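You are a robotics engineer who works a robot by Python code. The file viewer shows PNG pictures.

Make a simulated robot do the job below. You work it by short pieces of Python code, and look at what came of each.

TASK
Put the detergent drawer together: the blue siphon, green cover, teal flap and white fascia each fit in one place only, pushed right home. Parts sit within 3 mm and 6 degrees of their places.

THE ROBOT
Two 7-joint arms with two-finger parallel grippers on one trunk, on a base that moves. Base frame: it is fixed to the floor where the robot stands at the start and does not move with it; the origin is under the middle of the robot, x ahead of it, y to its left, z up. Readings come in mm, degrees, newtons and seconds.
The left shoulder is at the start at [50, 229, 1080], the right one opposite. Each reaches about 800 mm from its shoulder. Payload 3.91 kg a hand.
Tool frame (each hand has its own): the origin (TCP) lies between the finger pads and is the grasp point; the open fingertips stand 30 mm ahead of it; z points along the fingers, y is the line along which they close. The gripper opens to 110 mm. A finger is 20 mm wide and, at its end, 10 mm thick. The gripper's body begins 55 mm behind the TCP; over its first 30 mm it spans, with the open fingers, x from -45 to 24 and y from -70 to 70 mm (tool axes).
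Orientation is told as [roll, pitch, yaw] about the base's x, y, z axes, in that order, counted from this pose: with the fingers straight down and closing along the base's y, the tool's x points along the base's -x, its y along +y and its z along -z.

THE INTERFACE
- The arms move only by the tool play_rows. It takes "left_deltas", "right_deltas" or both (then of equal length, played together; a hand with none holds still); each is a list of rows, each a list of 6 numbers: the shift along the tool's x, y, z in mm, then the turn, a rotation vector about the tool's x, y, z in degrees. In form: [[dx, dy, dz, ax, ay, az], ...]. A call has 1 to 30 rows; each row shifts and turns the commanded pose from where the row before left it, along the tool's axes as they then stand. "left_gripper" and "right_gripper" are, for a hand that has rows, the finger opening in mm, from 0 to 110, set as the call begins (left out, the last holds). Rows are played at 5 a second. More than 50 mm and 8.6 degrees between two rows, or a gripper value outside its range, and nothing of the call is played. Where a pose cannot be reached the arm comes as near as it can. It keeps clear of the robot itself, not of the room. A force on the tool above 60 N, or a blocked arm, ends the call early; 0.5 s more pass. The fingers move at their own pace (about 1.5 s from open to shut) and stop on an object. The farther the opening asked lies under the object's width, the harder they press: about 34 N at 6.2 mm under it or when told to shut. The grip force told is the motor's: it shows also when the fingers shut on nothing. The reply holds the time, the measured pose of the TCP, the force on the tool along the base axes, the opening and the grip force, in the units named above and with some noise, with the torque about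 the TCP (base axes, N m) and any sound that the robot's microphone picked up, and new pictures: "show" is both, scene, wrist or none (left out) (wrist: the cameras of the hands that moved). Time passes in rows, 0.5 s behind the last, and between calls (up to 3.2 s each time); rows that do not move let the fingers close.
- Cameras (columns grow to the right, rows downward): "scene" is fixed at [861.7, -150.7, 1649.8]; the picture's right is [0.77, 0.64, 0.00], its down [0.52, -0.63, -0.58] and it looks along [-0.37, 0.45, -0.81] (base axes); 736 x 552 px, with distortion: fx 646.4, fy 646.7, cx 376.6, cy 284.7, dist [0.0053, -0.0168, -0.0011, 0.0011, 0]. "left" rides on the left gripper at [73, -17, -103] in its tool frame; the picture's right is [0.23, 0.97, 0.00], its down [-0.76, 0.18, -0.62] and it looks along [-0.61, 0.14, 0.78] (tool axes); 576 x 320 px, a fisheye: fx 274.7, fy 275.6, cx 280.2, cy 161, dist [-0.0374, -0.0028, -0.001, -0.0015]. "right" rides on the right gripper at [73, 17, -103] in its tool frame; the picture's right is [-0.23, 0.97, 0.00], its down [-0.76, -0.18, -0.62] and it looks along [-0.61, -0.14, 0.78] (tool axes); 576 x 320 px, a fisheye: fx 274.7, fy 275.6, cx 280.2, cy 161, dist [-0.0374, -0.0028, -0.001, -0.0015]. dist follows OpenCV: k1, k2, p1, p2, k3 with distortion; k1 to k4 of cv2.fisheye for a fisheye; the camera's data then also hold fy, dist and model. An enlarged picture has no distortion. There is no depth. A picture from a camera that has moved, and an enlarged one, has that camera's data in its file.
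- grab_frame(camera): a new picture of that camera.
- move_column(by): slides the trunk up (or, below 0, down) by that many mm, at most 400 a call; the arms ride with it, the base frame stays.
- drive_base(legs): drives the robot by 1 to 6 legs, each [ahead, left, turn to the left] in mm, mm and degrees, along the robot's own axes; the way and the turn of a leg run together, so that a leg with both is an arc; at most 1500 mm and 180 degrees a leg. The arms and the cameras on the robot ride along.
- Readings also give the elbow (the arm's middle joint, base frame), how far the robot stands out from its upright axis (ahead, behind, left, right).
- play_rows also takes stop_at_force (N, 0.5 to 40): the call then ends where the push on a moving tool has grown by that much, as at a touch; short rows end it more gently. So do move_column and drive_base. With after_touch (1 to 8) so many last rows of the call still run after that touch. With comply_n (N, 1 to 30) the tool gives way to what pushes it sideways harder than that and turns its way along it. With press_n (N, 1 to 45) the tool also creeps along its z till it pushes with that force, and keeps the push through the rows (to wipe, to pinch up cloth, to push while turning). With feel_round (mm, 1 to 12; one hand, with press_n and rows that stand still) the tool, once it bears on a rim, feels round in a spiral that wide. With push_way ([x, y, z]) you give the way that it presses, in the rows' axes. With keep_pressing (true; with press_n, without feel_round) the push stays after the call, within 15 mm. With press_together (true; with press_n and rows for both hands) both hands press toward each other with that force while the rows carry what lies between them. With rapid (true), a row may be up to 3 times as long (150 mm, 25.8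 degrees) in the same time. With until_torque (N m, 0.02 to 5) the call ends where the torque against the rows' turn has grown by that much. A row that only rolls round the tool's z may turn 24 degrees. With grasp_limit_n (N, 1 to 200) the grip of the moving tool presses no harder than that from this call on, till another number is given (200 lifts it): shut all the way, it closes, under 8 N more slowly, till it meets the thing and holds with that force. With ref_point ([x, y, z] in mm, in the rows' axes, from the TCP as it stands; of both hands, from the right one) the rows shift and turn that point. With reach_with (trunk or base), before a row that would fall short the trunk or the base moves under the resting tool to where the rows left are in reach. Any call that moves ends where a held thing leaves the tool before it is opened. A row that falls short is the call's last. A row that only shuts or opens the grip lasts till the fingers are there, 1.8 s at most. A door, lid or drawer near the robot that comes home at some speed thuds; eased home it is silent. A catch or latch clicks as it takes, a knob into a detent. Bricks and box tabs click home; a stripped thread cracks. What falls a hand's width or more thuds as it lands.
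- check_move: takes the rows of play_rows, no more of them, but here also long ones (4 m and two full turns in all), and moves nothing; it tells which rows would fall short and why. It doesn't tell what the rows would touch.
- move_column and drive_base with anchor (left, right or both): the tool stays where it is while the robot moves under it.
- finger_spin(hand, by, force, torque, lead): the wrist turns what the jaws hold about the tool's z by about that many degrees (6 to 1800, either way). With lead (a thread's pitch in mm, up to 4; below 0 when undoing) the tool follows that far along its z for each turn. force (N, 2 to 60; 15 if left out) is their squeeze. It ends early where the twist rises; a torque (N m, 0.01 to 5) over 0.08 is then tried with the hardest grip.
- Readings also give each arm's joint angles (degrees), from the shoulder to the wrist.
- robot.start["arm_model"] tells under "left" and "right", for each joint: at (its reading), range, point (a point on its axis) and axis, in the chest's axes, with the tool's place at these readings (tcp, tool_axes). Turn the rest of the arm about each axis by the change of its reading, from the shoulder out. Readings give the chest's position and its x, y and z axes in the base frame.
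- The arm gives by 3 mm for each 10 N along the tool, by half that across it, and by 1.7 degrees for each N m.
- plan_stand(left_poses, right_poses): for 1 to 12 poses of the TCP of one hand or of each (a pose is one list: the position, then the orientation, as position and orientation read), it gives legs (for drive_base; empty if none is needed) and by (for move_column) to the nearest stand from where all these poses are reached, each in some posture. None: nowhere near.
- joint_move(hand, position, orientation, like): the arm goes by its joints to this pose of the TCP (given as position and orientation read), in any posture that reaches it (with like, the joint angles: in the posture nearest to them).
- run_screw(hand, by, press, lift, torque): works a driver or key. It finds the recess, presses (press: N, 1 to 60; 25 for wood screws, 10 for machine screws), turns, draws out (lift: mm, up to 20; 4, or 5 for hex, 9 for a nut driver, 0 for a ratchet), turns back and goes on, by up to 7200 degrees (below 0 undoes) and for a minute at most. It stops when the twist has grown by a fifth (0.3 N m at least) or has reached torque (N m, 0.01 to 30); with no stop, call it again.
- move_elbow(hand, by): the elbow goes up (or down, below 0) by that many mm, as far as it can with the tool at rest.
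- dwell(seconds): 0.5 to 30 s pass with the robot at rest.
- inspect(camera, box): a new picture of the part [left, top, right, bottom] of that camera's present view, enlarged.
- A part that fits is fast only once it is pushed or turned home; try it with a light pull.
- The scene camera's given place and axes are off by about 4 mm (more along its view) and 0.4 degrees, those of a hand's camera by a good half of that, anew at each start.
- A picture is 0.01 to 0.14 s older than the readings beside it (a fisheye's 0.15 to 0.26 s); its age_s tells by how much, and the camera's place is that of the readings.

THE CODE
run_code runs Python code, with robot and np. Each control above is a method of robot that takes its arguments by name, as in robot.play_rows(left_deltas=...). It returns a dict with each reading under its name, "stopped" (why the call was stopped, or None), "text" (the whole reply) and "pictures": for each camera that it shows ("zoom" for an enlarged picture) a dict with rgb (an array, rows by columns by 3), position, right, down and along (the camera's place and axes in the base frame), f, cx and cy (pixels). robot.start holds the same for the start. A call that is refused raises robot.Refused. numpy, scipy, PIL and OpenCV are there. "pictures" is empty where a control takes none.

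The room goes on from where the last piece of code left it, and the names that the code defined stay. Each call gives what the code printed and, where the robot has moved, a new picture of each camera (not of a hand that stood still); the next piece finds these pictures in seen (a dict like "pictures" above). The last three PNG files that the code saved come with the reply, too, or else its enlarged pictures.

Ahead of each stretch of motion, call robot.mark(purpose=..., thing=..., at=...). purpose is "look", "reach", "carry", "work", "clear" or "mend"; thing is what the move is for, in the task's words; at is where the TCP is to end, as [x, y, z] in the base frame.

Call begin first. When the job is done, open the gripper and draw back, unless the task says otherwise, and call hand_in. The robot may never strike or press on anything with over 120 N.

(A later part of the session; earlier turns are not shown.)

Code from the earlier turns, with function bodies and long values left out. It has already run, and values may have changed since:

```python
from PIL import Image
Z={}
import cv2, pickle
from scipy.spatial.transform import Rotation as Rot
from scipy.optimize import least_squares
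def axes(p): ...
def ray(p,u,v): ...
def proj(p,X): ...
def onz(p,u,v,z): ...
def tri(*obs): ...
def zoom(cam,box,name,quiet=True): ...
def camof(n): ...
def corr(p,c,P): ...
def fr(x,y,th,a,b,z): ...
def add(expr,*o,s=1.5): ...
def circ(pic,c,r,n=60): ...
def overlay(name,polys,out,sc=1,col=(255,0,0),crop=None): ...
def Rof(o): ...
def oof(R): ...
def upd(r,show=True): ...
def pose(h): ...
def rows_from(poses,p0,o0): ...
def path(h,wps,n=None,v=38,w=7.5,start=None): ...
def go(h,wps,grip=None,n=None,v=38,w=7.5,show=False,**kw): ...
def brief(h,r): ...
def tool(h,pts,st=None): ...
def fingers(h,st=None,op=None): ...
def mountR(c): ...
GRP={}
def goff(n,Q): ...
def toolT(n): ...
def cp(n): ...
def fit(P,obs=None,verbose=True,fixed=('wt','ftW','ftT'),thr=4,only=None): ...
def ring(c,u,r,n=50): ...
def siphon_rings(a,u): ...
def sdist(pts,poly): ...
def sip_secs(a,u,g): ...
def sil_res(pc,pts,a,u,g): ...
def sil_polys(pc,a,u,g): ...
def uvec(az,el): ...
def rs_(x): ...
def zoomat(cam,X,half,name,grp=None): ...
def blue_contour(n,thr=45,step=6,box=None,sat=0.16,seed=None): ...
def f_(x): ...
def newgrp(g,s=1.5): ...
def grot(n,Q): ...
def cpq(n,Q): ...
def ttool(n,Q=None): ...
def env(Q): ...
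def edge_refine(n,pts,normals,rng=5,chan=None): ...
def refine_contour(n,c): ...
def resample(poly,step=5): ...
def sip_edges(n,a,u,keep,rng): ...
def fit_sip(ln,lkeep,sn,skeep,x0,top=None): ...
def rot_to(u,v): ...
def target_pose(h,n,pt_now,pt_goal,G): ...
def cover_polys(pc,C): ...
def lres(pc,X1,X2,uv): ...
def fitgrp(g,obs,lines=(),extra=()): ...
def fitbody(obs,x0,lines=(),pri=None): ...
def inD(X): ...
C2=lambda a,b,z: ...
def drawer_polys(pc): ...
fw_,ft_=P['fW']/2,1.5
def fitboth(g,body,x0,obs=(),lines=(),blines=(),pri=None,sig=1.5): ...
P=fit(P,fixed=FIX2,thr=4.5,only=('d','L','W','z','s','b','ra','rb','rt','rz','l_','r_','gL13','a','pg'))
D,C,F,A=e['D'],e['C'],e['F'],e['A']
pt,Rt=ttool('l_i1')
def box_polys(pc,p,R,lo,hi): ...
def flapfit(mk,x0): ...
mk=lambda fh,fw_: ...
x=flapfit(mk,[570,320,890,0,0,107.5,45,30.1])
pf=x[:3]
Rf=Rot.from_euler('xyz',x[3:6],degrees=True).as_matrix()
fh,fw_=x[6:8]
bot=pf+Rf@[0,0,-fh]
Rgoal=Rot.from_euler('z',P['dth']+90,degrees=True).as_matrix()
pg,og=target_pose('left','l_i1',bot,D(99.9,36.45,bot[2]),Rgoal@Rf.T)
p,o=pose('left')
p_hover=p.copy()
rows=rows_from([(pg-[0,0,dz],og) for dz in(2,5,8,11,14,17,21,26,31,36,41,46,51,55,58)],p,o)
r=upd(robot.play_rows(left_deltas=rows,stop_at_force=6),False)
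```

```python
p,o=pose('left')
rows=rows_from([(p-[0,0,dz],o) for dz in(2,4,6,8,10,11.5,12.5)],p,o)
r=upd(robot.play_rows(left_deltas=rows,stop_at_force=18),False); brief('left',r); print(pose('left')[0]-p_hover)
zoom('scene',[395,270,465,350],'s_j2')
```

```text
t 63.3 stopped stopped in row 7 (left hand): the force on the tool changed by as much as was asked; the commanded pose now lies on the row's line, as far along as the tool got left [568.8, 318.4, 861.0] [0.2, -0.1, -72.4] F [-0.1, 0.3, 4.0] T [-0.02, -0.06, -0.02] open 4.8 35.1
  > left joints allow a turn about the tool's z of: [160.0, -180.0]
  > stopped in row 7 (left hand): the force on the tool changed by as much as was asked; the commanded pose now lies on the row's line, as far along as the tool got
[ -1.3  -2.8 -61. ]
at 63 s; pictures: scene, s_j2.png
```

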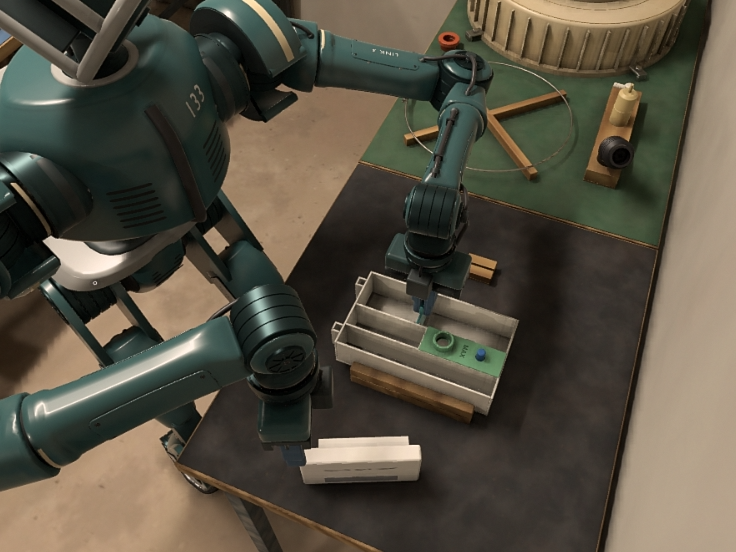

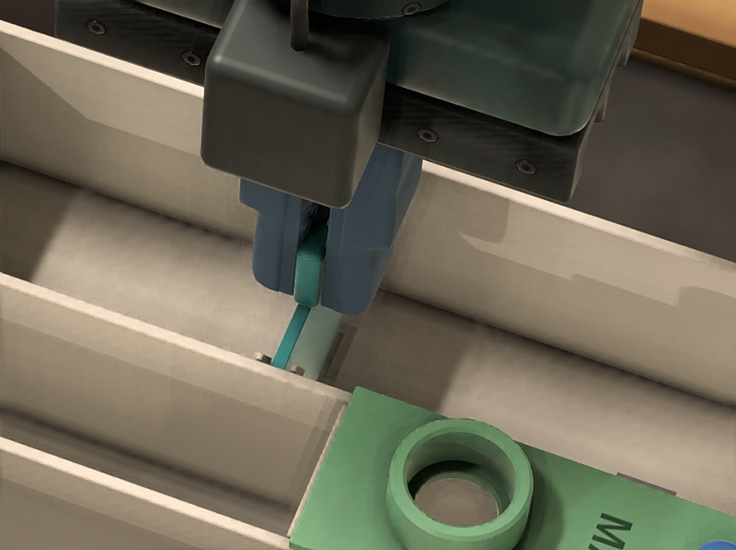

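```python
zoom('left',[245,20,335,110],'l_j2'); GRP['l_j2']='gL15'; newgrp('gL15')
zoom('scene',[412,300,440,330],'s_j3')
for n in['l_i1','l_j1','l_j2']: print(n,toolT(n)[0])
def zfromb(n,u,v,b):
    o,d=ray(cp(n),u,v); o2=inD(o); d2=inD(o+d)-o2; return o2+d2*(b-o2[1])/d2[1]
print(zfromb('s_i1',324,215,36.65-12),zfromb('s_j1',304,301,36.45-12),zfromb('s_j2',303,307,36.45-12))
print('rib foot',zfromb('s_i1',362,370,63.),zfromb('s_d2',293,232,63.))
```

```text
l_i1 [569.6  320.91 922.45]
l_j1 [569.18 320.72 864.69]
l_j2 [569.5  320.13 860.56]
[100.56  24.65 892.91] [ 99.84  24.45 834.09] [ 99.75  24.45 831.65]
rib foot [103.38  63.   781.95] [103.35  63.   782.06]
at 63 s; pictures: l_j2.png, s_j3.png
```

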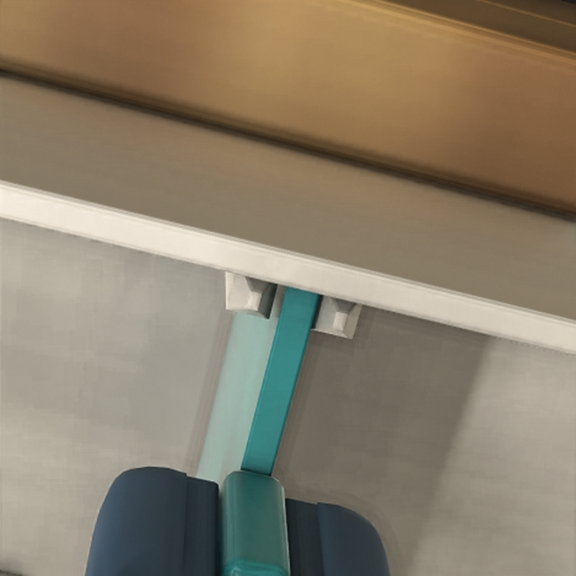

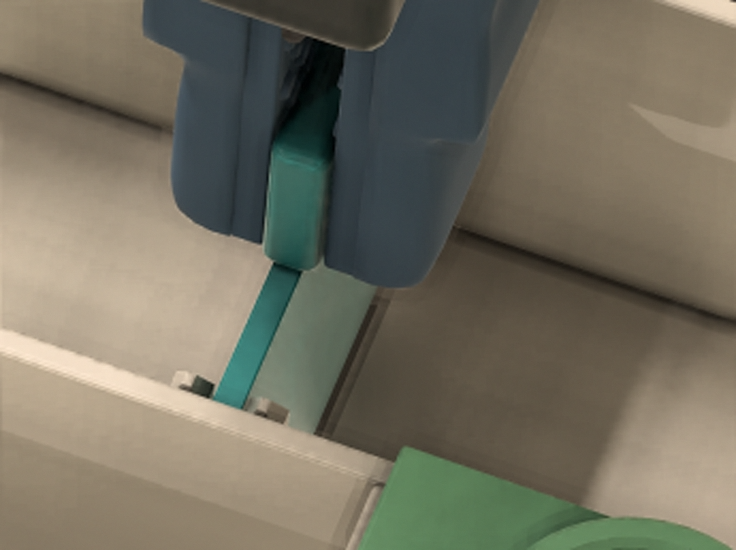

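```python
p,o=pose('left')
rows=rows_from([(p-[0,0,dz],o) for dz in(3,6,8,10,12,13.5,13.5,13.5)],p,o)
r=upd(robot.play_rows(left_deltas=rows,stop_at_force=32),False); brief('left',r); print(pose('left')[0]-p_hover)
zoom('left',[245,20,335,110],'l_j4'); zoom('scene',[412,300,440,330],'s_j4'); print(toolT('l_j4')[0])
```

```text
t 65.0 stopped None left [568.8, 318.1, 860.8] [0.6, 0.0, -72.3] F [-3.1, 2.5, 31.4] T [0.09, 0.21, 0.0] open 4.8 34.0
  > left joints allow a turn about the tool's z of: [160.0, -180.0]
[ -1.3  -3.1 -61.2]
[569.42 320.67 859.9 ]
at 65 s; pictures: scene, l_j4.png, s_j4.png
```

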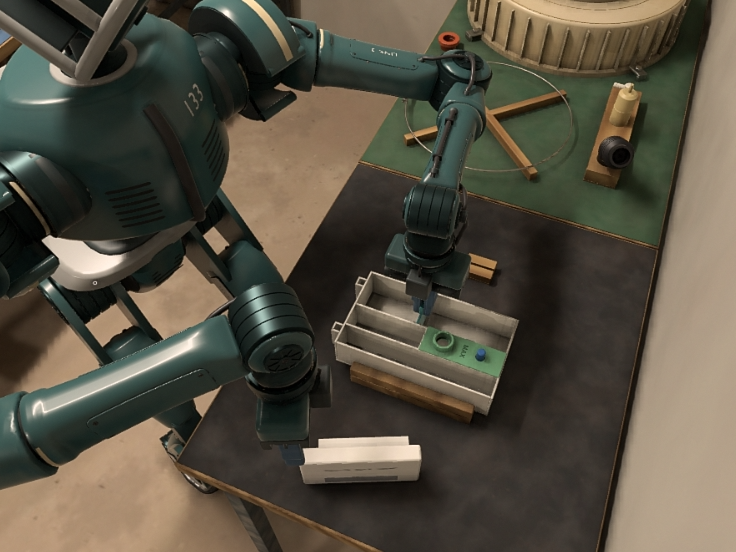

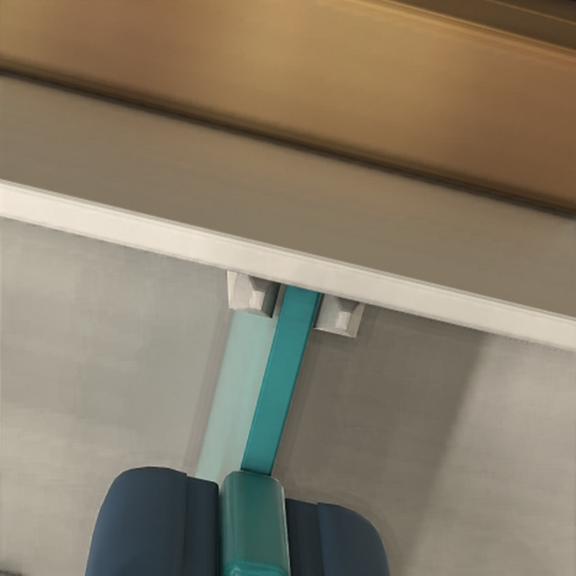

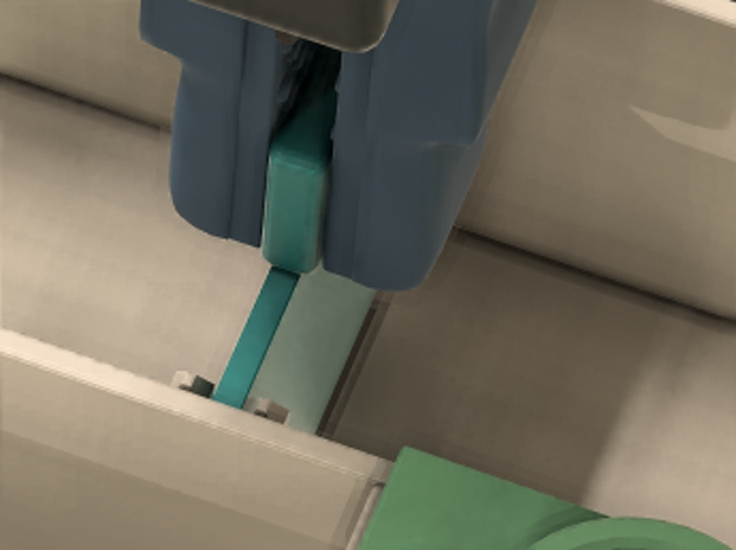

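```python
p,o=pose('left'); p_home=p.copy()
rows=rows_from([(p+[0,0,dz],o) for dz in(4,9,13,16,17.8,17.8,17.8,17.8)],p,o)
r=upd(robot.play_rows(left_deltas=rows),False); brief('left',r); print(pose('left')[0]-p_home,r.get('left_mean force'))
zoom('left',[245,20,335,110],'l_j5'); zoom('scene',[412,300,440,330],'s_j5'); print(toolT('l_j5')[0])
```

```text
t 66.7 stopped None left [570.1, 318.9, 864.2] [0.3, -0.2, -72.4] F [1.3, -2.4, -0.2] T [-0.11, 0.02, -0.02] open 4.8 34.0
  > left joints allow a turn about the tool's z of: [160.0, -180.0]
[1.3 0.8 3.4] [0.64, -2.55, -0.7]
[568.59 320.23 863.74]
at 67 s; pictures: scene, left, l_j5.png, s_j5.png
```

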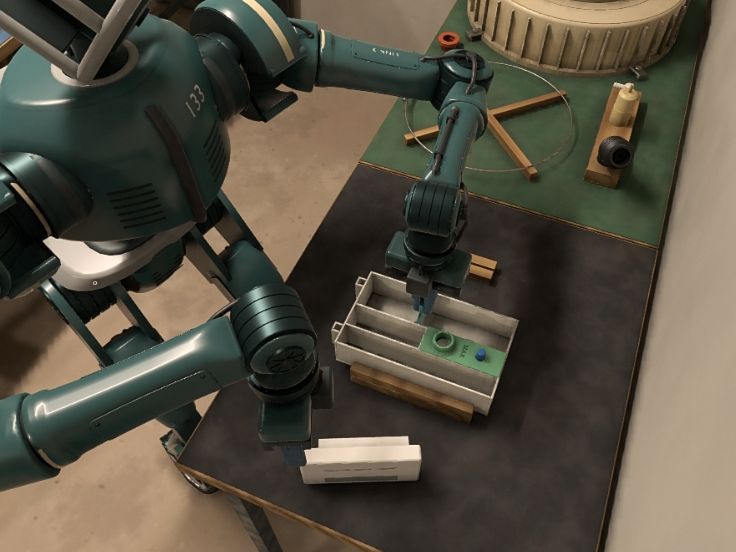

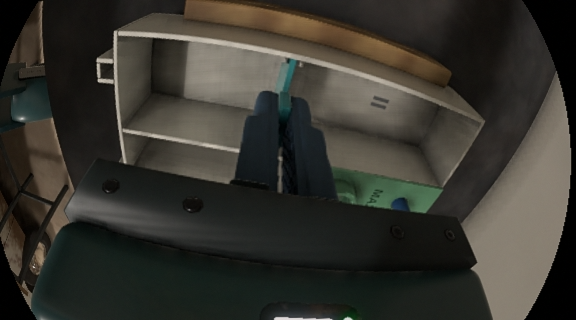

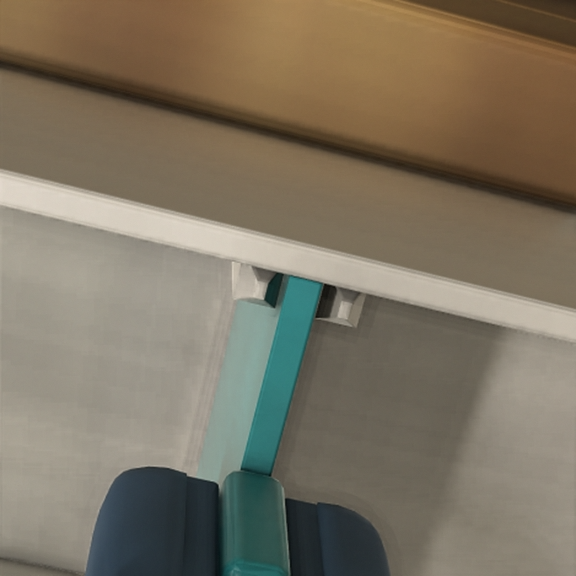

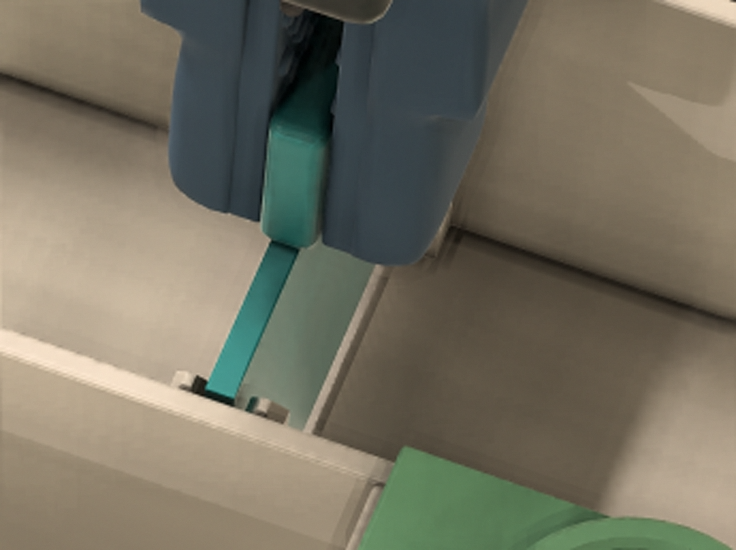

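```python
X,rr_=tri((cp('s_d2'),548,404),(cp('l_i1'),551,309)); print('floor mark',inD(X),rr_)
p,o=pose('left')
robot.mark(purpose='mend',thing='teal flap',at=[float(v) for v in p+[0,0,50]])
rows=rows_from([(p+[0,-.3,dz],o) for dz in(4,12,22,32,41,47,50,50)],p,o)
r=upd(robot.play_rows(left_deltas=rows),False); brief('left',r)
zoom('left',[265,20,315,70],'l_k1'); GRP['l_k1']='gL16'; newgrp('gL16')
zoom('scene',[400,275,450,335],'s_k1'); zoom('right',[455,100,515,170],'r_k1'); print(toolT('l_k1')[0])
```

```text
floor mark [172.46  40.45 782.9 ] [0.19 0.19]
t 68.4 stopped None left [570.3, 318.4, 913.6] [0.4, 0.0, -72.5] F [0.7, -0.4, 0.9] T [-0.02, 0.02, 0.0] open 4.8 34.3
  > left joints allow a turn about the tool's z of: [160.0, -180.0]
[568.05 318.98 914.72]
at 68 s; pictures: scene, left, l_k1.png, s_k1.png, r_k1.png
```

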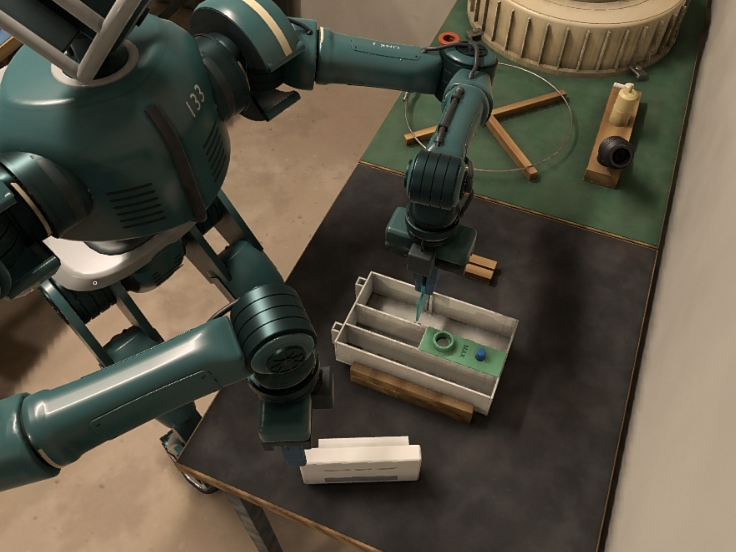

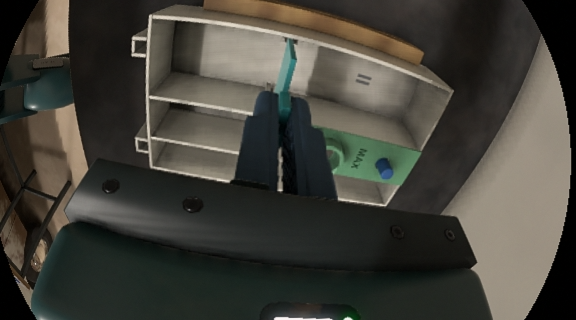

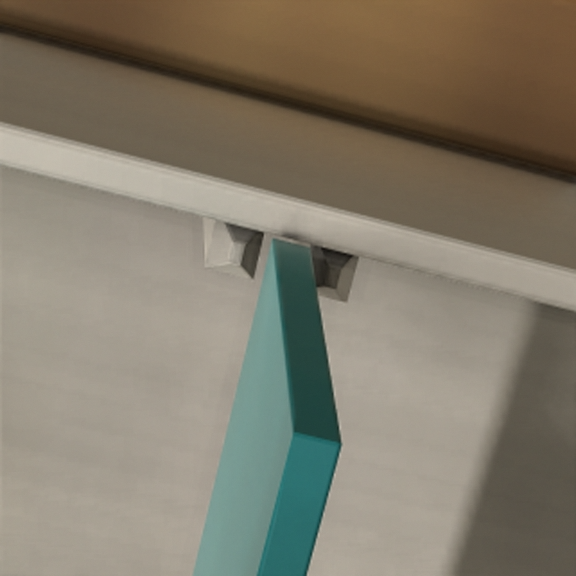

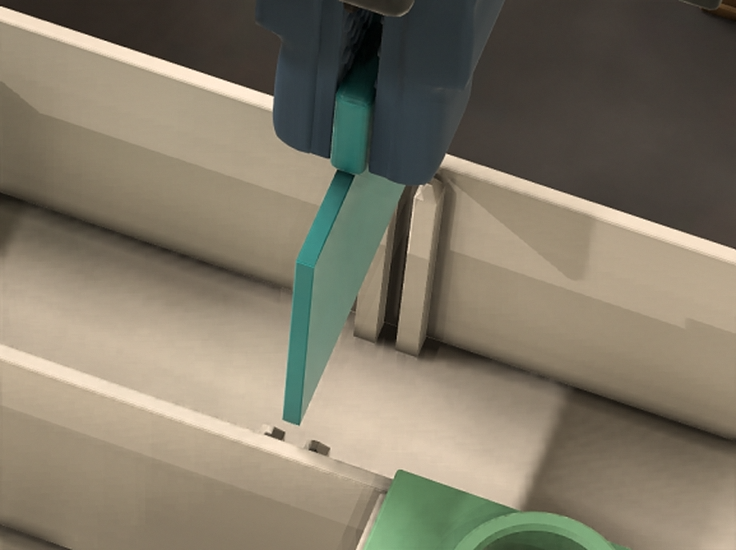

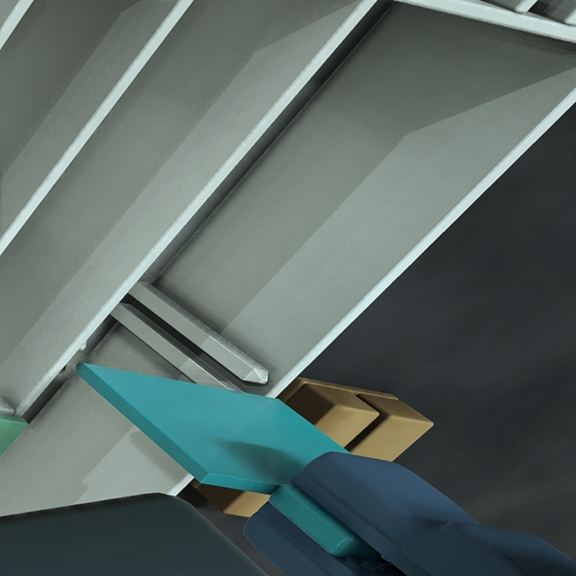

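```python
zoom('left',[110,0,460,170],'l_k2'); GRP['l_k2']='gL16'
P.update({'gL16_'+k:P['gL13_'+k] for k in 'xyzabc'})
body=[((fw_,ft_,0),'l_k1',294,432),((fw_,-ft_,0),'l_k1',342,443),((fw_,ft_,-fh),'l_k1',273,239),((fw_,-ft_,-fh),'l_k1',311,248),
 ((-fw_,ft_,0),'s_k1',296,262),((-fw_,-ft_,0),'s_k1',314,267),((-fw_,ft_,-fh),'s_k1',283,420),((-fw_,-ft_,-fh),'s_k1',300,425)]
pf,Rf=fitboth('gL16',body,[569,319,885,0,0,107.5],obs=[('D(ra1,rtb,rz)','l_k1',236,257),('D(ra2,rtb,rz)','l_k1',335,282)],
  lines=[('D(70,67.1,zt)','D(130,67.4,zt)','l_k1',[(0,163),(204,215),(575,310)])],blines=[((fw_,-ft_,0),(0,-ft_,0),'l_k1',[(305,575)]),((fw_,ft_,-fh),(0,ft_,-fh),'l_k1',[(193,575)])])
print([inD(pf+Rf@np.array(X)) for X in[(fw_,0,-fh),(-fw_,0,-fh),(fw_,0,0),(-fw_,0,0)]])
overlay('l_k2',drawer_polys(cp('l_k2')),'o1',1.6,crop=(50,150,550,500))
```

```text
body [568.11 320.5  884.15  -0.14  -0.15 107.48] ± [0.12 0.1  0.21 0.14 0.17 0.17] grp [ 0.17  1.24 -1.12  0.01 -0.01  0.07]
res [-0.5 -0.5 -0.5  0.3  0.4 -0.3  0.2  0.4  0.5 -0.4  0.5  0.7 -0.7 -0.6 -0.4  0.3 -0.6  0.   2.2  1.  -2.6 -0.2  0.9 -0.  -2.2]
[array([ 99.47,  67.68, 838.68]), array([ 99.4 ,   7.12, 838.52]), array([ 99.36,  67.56, 884.23]), array([ 99.29,   6.99, 884.06])]
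at 68 s; pictures: l_k2.png, o1.png
```

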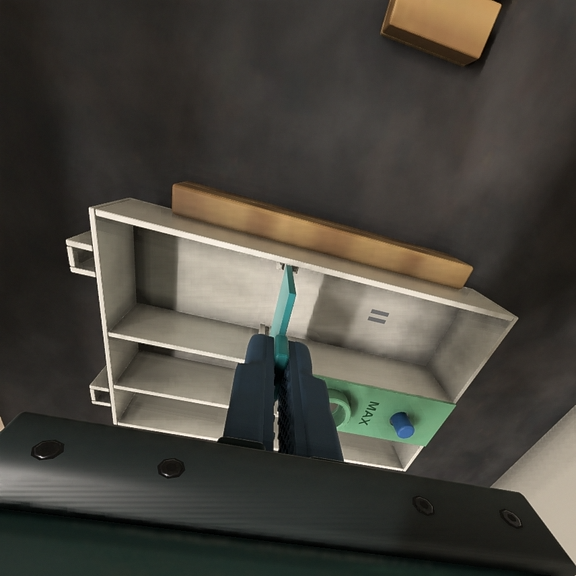

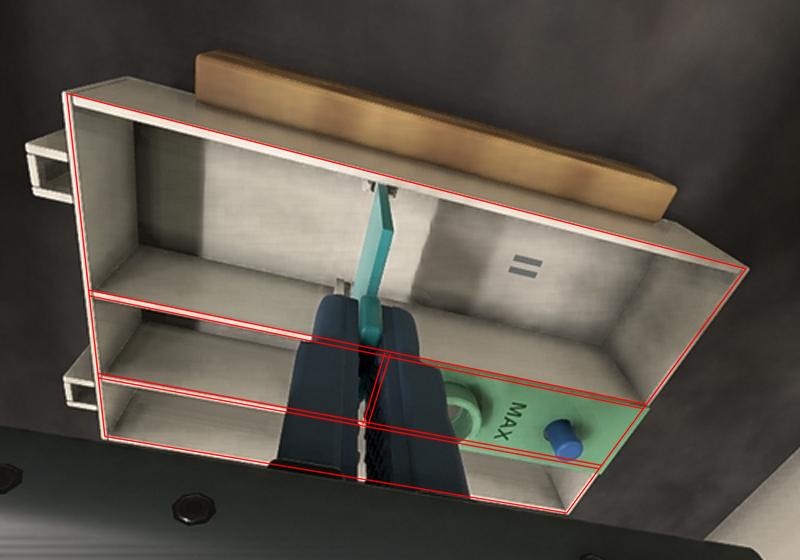

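```python
bot=pf+Rf@[0,0,-fh]
pg,og=target_pose('left','l_k1',bot,D(99.9,36.4,bot[2]),np.eye(3)); p,o=pose('left'); print(pg-p,og-o); p_hover=p.copy()
robot.mark(purpose='work',thing='teal flap',at=[float(v) for v in pg-[0,0,55]])
rows=rows_from([(pg-[0,0,dz],og) for dz in(.5,2.5,5,8,12,17,22,27,32,37,42,47,51)],p,o)
r=upd(robot.play_rows(left_deltas=rows,stop_at_force=6),False); brief('left',r); print(pose('left')[0]-p_hover)
if not r['stopped']:
    p,o=pose('left')
    rows=rows_from([(p-[0,0,dz],o) for dz in(2,4,6,8,10,12,13,13,13)],p,o)
    r=upd(robot.play_rows(left_deltas=rows,stop_at_force=28),False); brief('left',r); print(pose('left')[0]-p_hover)
zoom('left',[245,20,335,110],'l_k4'); zoom('scene',[412,300,440,330],'s_k4'); print(toolT('l_k4')[0])
```

```text
[ 0.75 -0.81  0.  ] [0. 0. 0.]
t 71.4 stopped None left [570.4, 319.2, 861.1] [0.4, 0.0, -72.5] F [0.5, 0.2, 0.4] T [0.03, 0.0, 0.01] open 4.8 34.1
  > left joints allow a turn about the tool's z of: [160.0, -180.0]
[  0.1   0.8 -52.5]
t 73.4 stopped None left [570.4, 318.5, 860.3] [0.5, 0.0, -72.5] F [-4.1, 5.0, 23.9] T [0.01, 0.2, -0.03] open 4.8 34.0
  > left joints allow a turn about the tool's z of: [160.0, -180.0]
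[  0.1   0.1 -53.3]
[568.36 318.95 859.7 ]
at 73 s; pictures: scene, left, l_k4.png, s_k4.png
```

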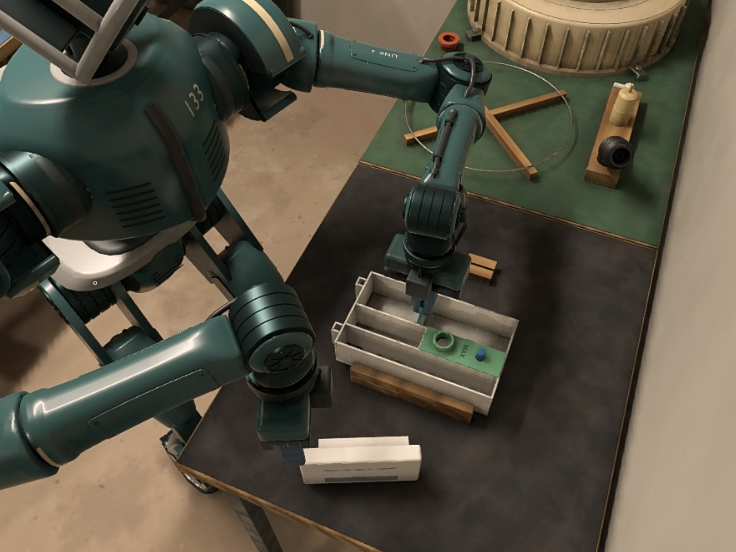

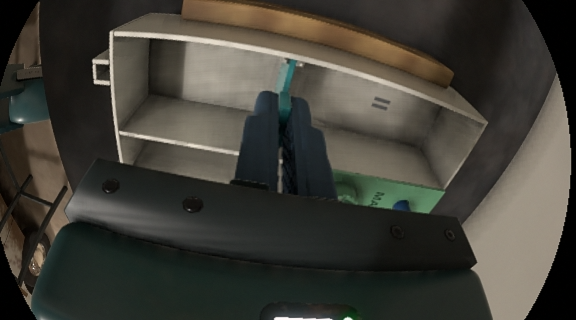

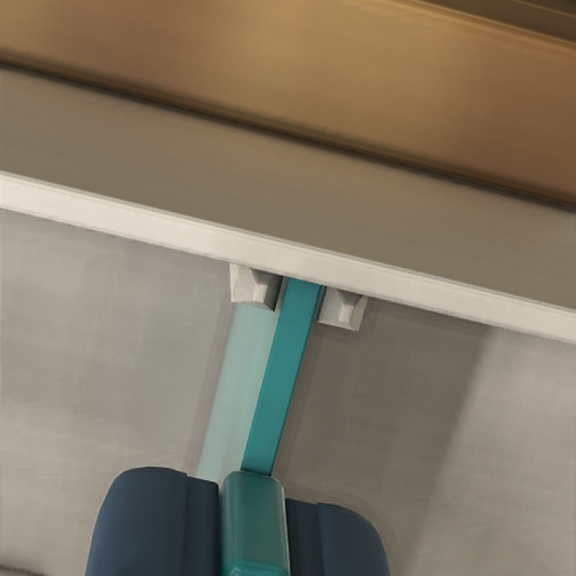

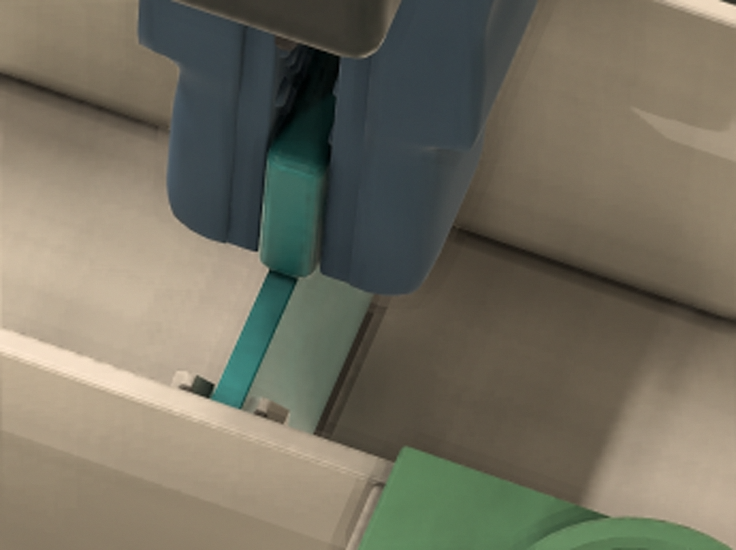

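```python
print(zfromb('s_k1',346,173,37.3-12),zfromb('s_k4',283,275,36.3-12),zfromb('s_j4',285,271,36.8-12))
zoom('right',[455,100,515,170],'r_k4'); zoom('left',[255,45,315,105],'l_k5'); GRP['l_k4']=GRP['l_k5']='gL17'; newgrp('gL17')
pc=cp('s_k4'); pl=[]
for zb_ in(783.,):
    for a in(101.3,): pl.append(proj(pc,[D(a,6,zb_),D(a,66.5,zb_)]))
for a in(98.3,101.3): pl.append(proj(pc,[D(a,6,829),D(a,66.5,829)]))
overlay('s_k4',pl,'o1',3,crop=(150,150,480,470))
```

```text
[ 99.31  25.3  884.85] [ 99.68  24.3  830.95] [ 99.71  24.8  830.98]
at 73 s; pictures: r_k4.png, l_k5.png, o1.png
```

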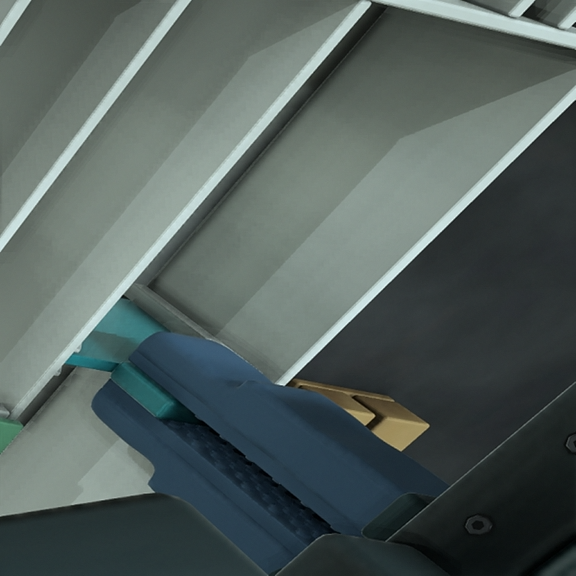

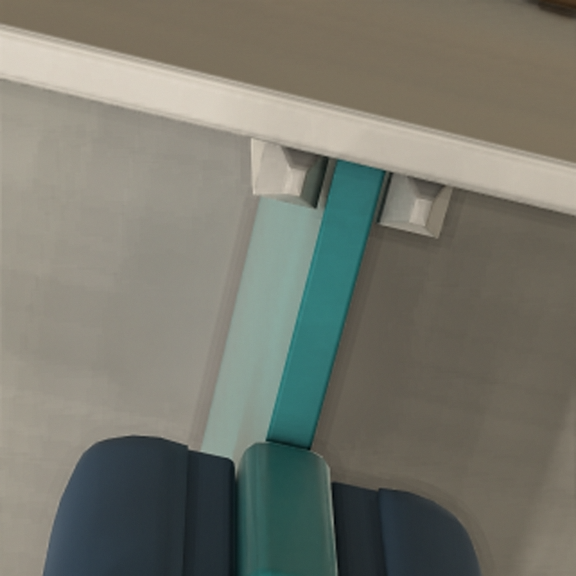

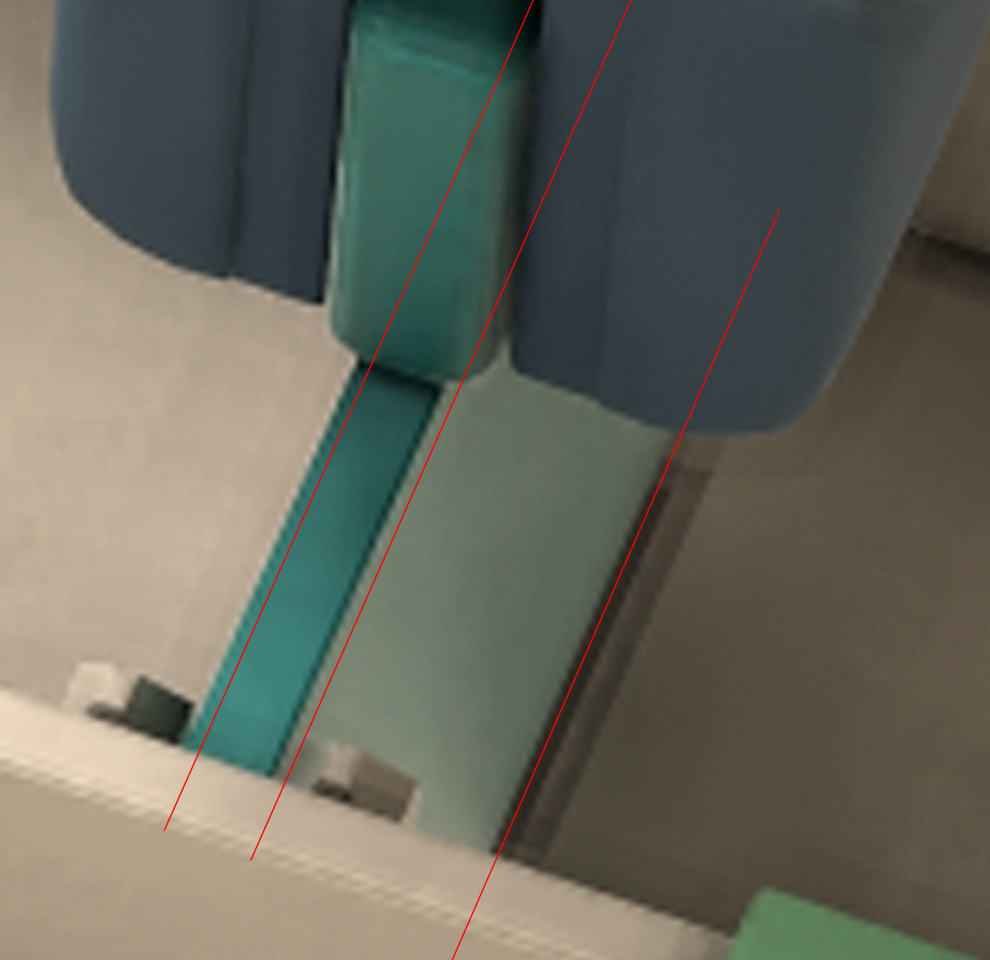

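```python
zoom('right',[452,125,492,165],'r_k5'); zoom('left',[345,75,405,135],'l_k6'); zoom('left',[85,0,500,200],'l_k7')
GRP['l_k6']=GRP['l_k7']='gL17'; GRP['r_k4']=GRP['r_k5']='gR4'; GRP['r_k1']='gR3'; newgrp('gR3'); newgrp('gR4')
```

```text
at 73 s; pictures: r_k5.png, l_k6.png, l_k7.png
```

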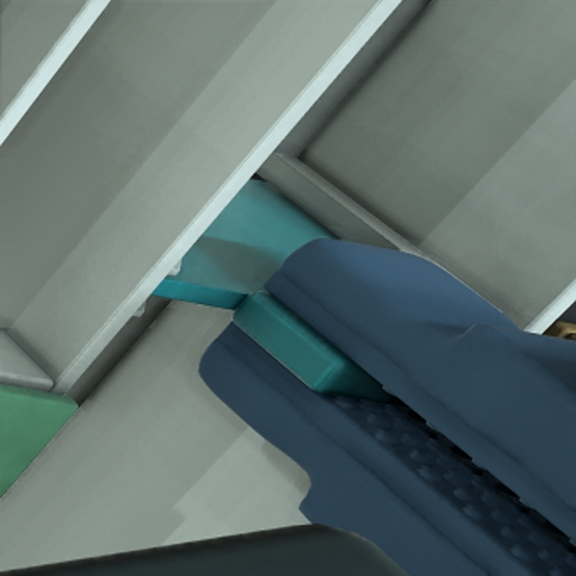

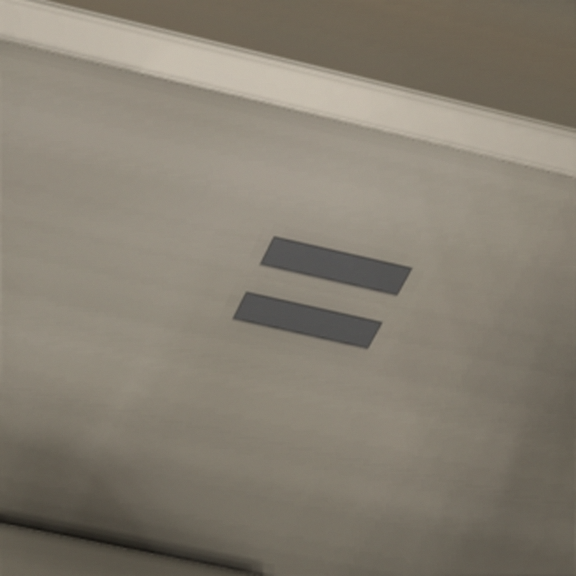

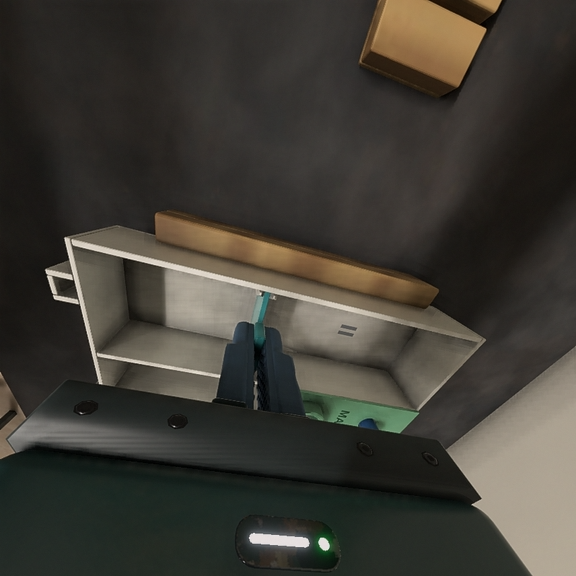

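```python
im=np.asarray(Z['r_k5']['rgb']).astype(np.uint8)[130:230,220:320]
im=cv2.resize(im,None,fx=8,fy=8,interpolation=cv2.INTER_CUBIC); im=np.clip(im.astype(float)*1.5,0,255).astype(np.uint8); Image.fromarray(im).save('o1.png')
P.update({'gR4_'+k:P['gR2_'+k] for k in 'xyzabc'})
pc=cp('r_k5')
for X in[(94.2,62.6,783.2),(98,62.6,783.2),(94.2,67.1,783.2),(98.3,62,783.2),(98.3,60,783.2),(98.3,62,785.2),(98.3,24.3,830.5),(101.3,24.3,830.5),(96.08,7.7,833.3),(103.8,7.7,833.3)]: print(X,proj(pc,D(*X))[0])
P.update({'gL17_'+k:P['gL16_'+k] for k in 'xyzabc'})
fitgrp('gL17',[('D(ra1,rtb,rz)','l_k5',293,187),('D(ra2,rtb,rz)','l_k5',418,216),('D(0,W/2,zt)','l_k7',64,238),('D(L,W/2,zt)','l_k7',486,341),('D(0,W/2,zb)','l_k7',117,225),('D(172.46,40.45,782.9)','l_k6',274,236)],[('D(70,67.1,zt)','D(130,67.4,zt)','l_k5',[(0,78),(575,214)])])
p16,R16=ttool('l_k1'); p17,R17=ttool('l_k5')
for X in[(fw_,0,-fh),(-fw_,0,-fh),(0,0,0)]: print(inD(p17+R17@R16.T@(pf+Rf@np.array(X)-p16)))
```

```text
(94.2, 62.6, 783.2) [263.87 162.94]
(98, 62.6, 783.2) [248.11 181.41]
(94.2, 67.1, 783.2) [286.43 167.32]
(98.3, 62, 783.2) [243.88 182.28]
(98.3, 60, 783.2) [233.89 180.35]
(98.3, 62, 785.2) [251.58 188.27]
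(98.3, 24.3, 830.5) [235.81 301.08]
(101.3, 24.3, 830.5) [221.98 316.68]
(96.08, 7.7, 833.3) [162.99 282.13]
(103.8, 7.7, 833.3) [128.18 322.91]
gL17 [ 0.96 -0.06 -0.27 -0.02  0.11  0.01] res [-0.22  0.96  0.64  1.66 -0.61 -0.85  0.96 -1.26 -0.63  0.19 -1.2  -0.59 -0.2  -1.91]
[100.33  66.09 784.51]
[100.11   5.52 784.34]
[100.03  35.68 829.97]
at 73 s; pictures: o1.png
```

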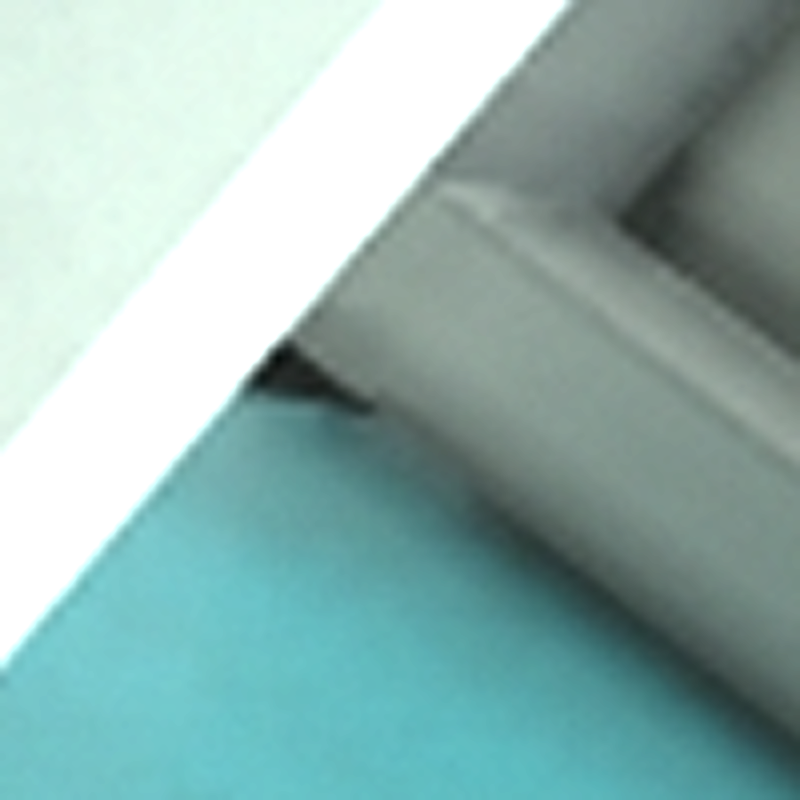

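```python
p,o=pose('left'); p_home=p.copy()
rows=rows_from([(p+[0,0,dz],o) for dz in(4,8.5,11.5,13.2,13.2,13.2,13.2)],p,o)
r=upd(robot.play_rows(left_deltas=rows),False); brief('left',r); print(pose('left')[0]-p_home,r.get('left_mean force'))
zoom('left',[255,45,315,105],'l_k8'); zoom('scene',[412,300,440,330],'s_k8'); print(toolT('l_k8')[0])
```

```text
t 74.9 stopped None left [569.3, 318.2, 862.3] [0.2, 0.4, -72.4] F [-1.3, 2.3, -1.3] T [0.09, 0.02, -0.01] open 4.8 34.4
  > left joints allow a turn about the tool's z of: [160.0, -180.0]
[-1.1 -0.3  2. ] [-1.1, 2.11, -0.85]
[568.92 319.2  862.12]
at 75 s; pictures: scene, l_k8.png, s_k8.png
```

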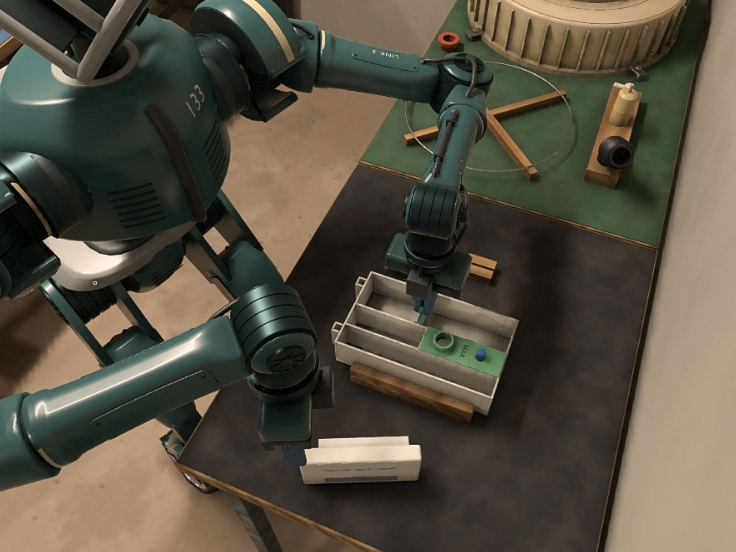

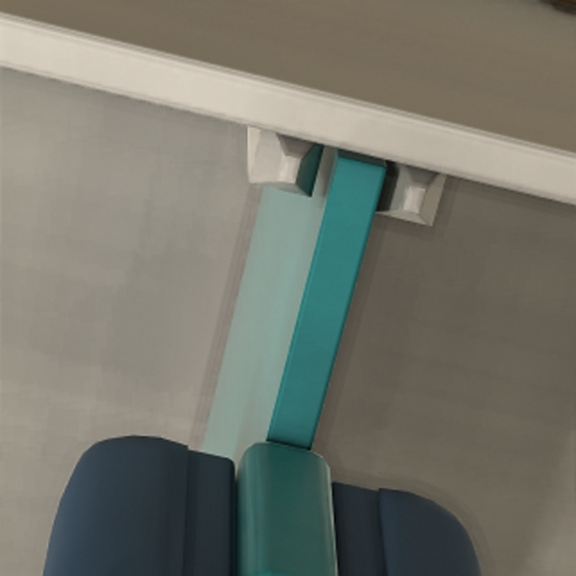

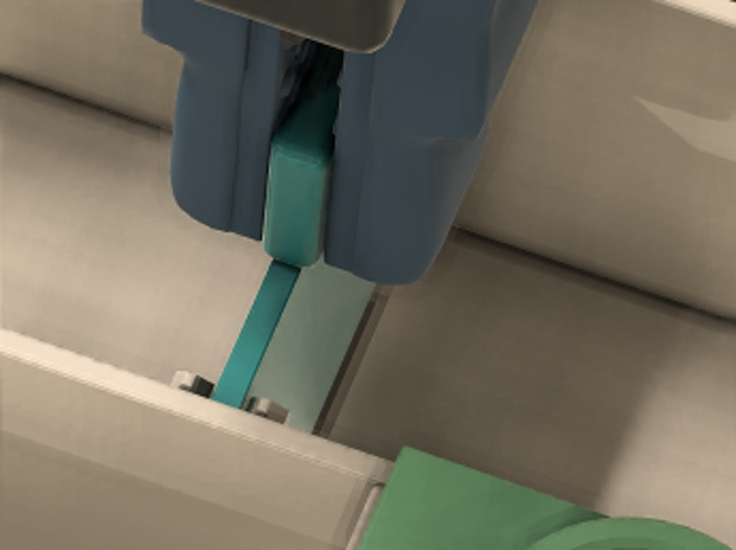

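```python
p,o=pose('left')
lift=rows_from([(p+[0,0,dz],o) for dz in(4,13,25,38,50)],p,o)
ph=p+[0,0,58]; o2=np.array([0,0,o[2]+180])
turn=path('left',[(p+[0,0,64],[0,0,o[2]+25]),(p+[0,0,66],[0,0,o[2]+140]),(ph,o2)],n=25,start=(p+[0,0,50],o))
print(np.max([np.linalg.norm(x[3:]) for x in turn]))
print(robot.check_move(left_deltas=lift+turn)['text'])
print(robot.check_move(left_deltas=rows_from([(p+[0,0,60],o),(p+[0,0,60],[0,0,o[2]+90]),(ph,o2),(p-[0,0,16],o2)],p,o))['text'])
```

```text
8.182071210517684
every row is in reach
every row is in reach
at 75 s; pictures: scene
```

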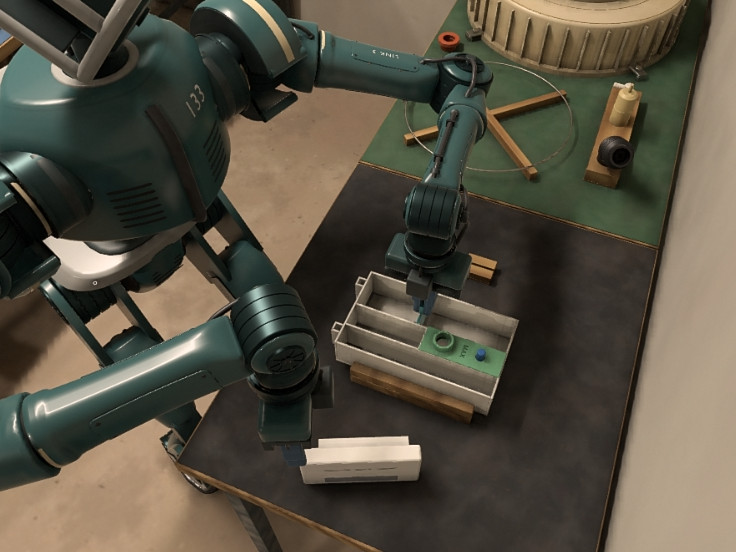

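```python
lift=rows_from([(p+[0,0,dz],o) for dz in(5,16,30,45,58)],p,o)
ph=p+[0,0,59]
turn=path('left',[(p+[0,0,72],[0,0,o[2]+25]),(p+[0,0,74],[0,0,o[2]+140]),(ph,o2)],n=25,start=(p+[0,0,58],o))
robot.mark(purpose='mend',thing='teal flap',at=[float(v) for v in ph])
r=upd(robot.play_rows(left_deltas=lift+turn),False); brief('left',r); print(r['left_joint angles'])
r=upd(robot.dwell(seconds=.5),False); brief('left',r)
zoom('left',[265,20,315,70],'l_m1'); zoom('left',[110,0,460,170],'l_m2'); GRP['l_m1']=GRP['l_m2']='gL18'; newgrp('gL18')
zoom('scene',[400,275,450,335],'s_m1')
```

```text
t 81.4 stopped None left [569.6, 318.1, 922.6] [-0.1, 0.5, 108.0] F [-0.8, 1.3, -0.1] T [0.0, -0.02, -0.01] open 4.8 34.1
  > left joints allow a turn about the tool's z of: [340.0, 0.0]
[65.8, 38.2, -54.3, 111.5, 78.4, -114.5, 172.7]
t 81.9 stopped None left [569.5, 317.9, 922.5] [-0.1, 0.5, 107.7] F [0.4, -0.3, 0.1] T [-0.02, -0.01, 0.01] open 4.8 33.5
at 82 s; pictures: scene, left, l_m1.png, l_m2.png, s_m1.png
```

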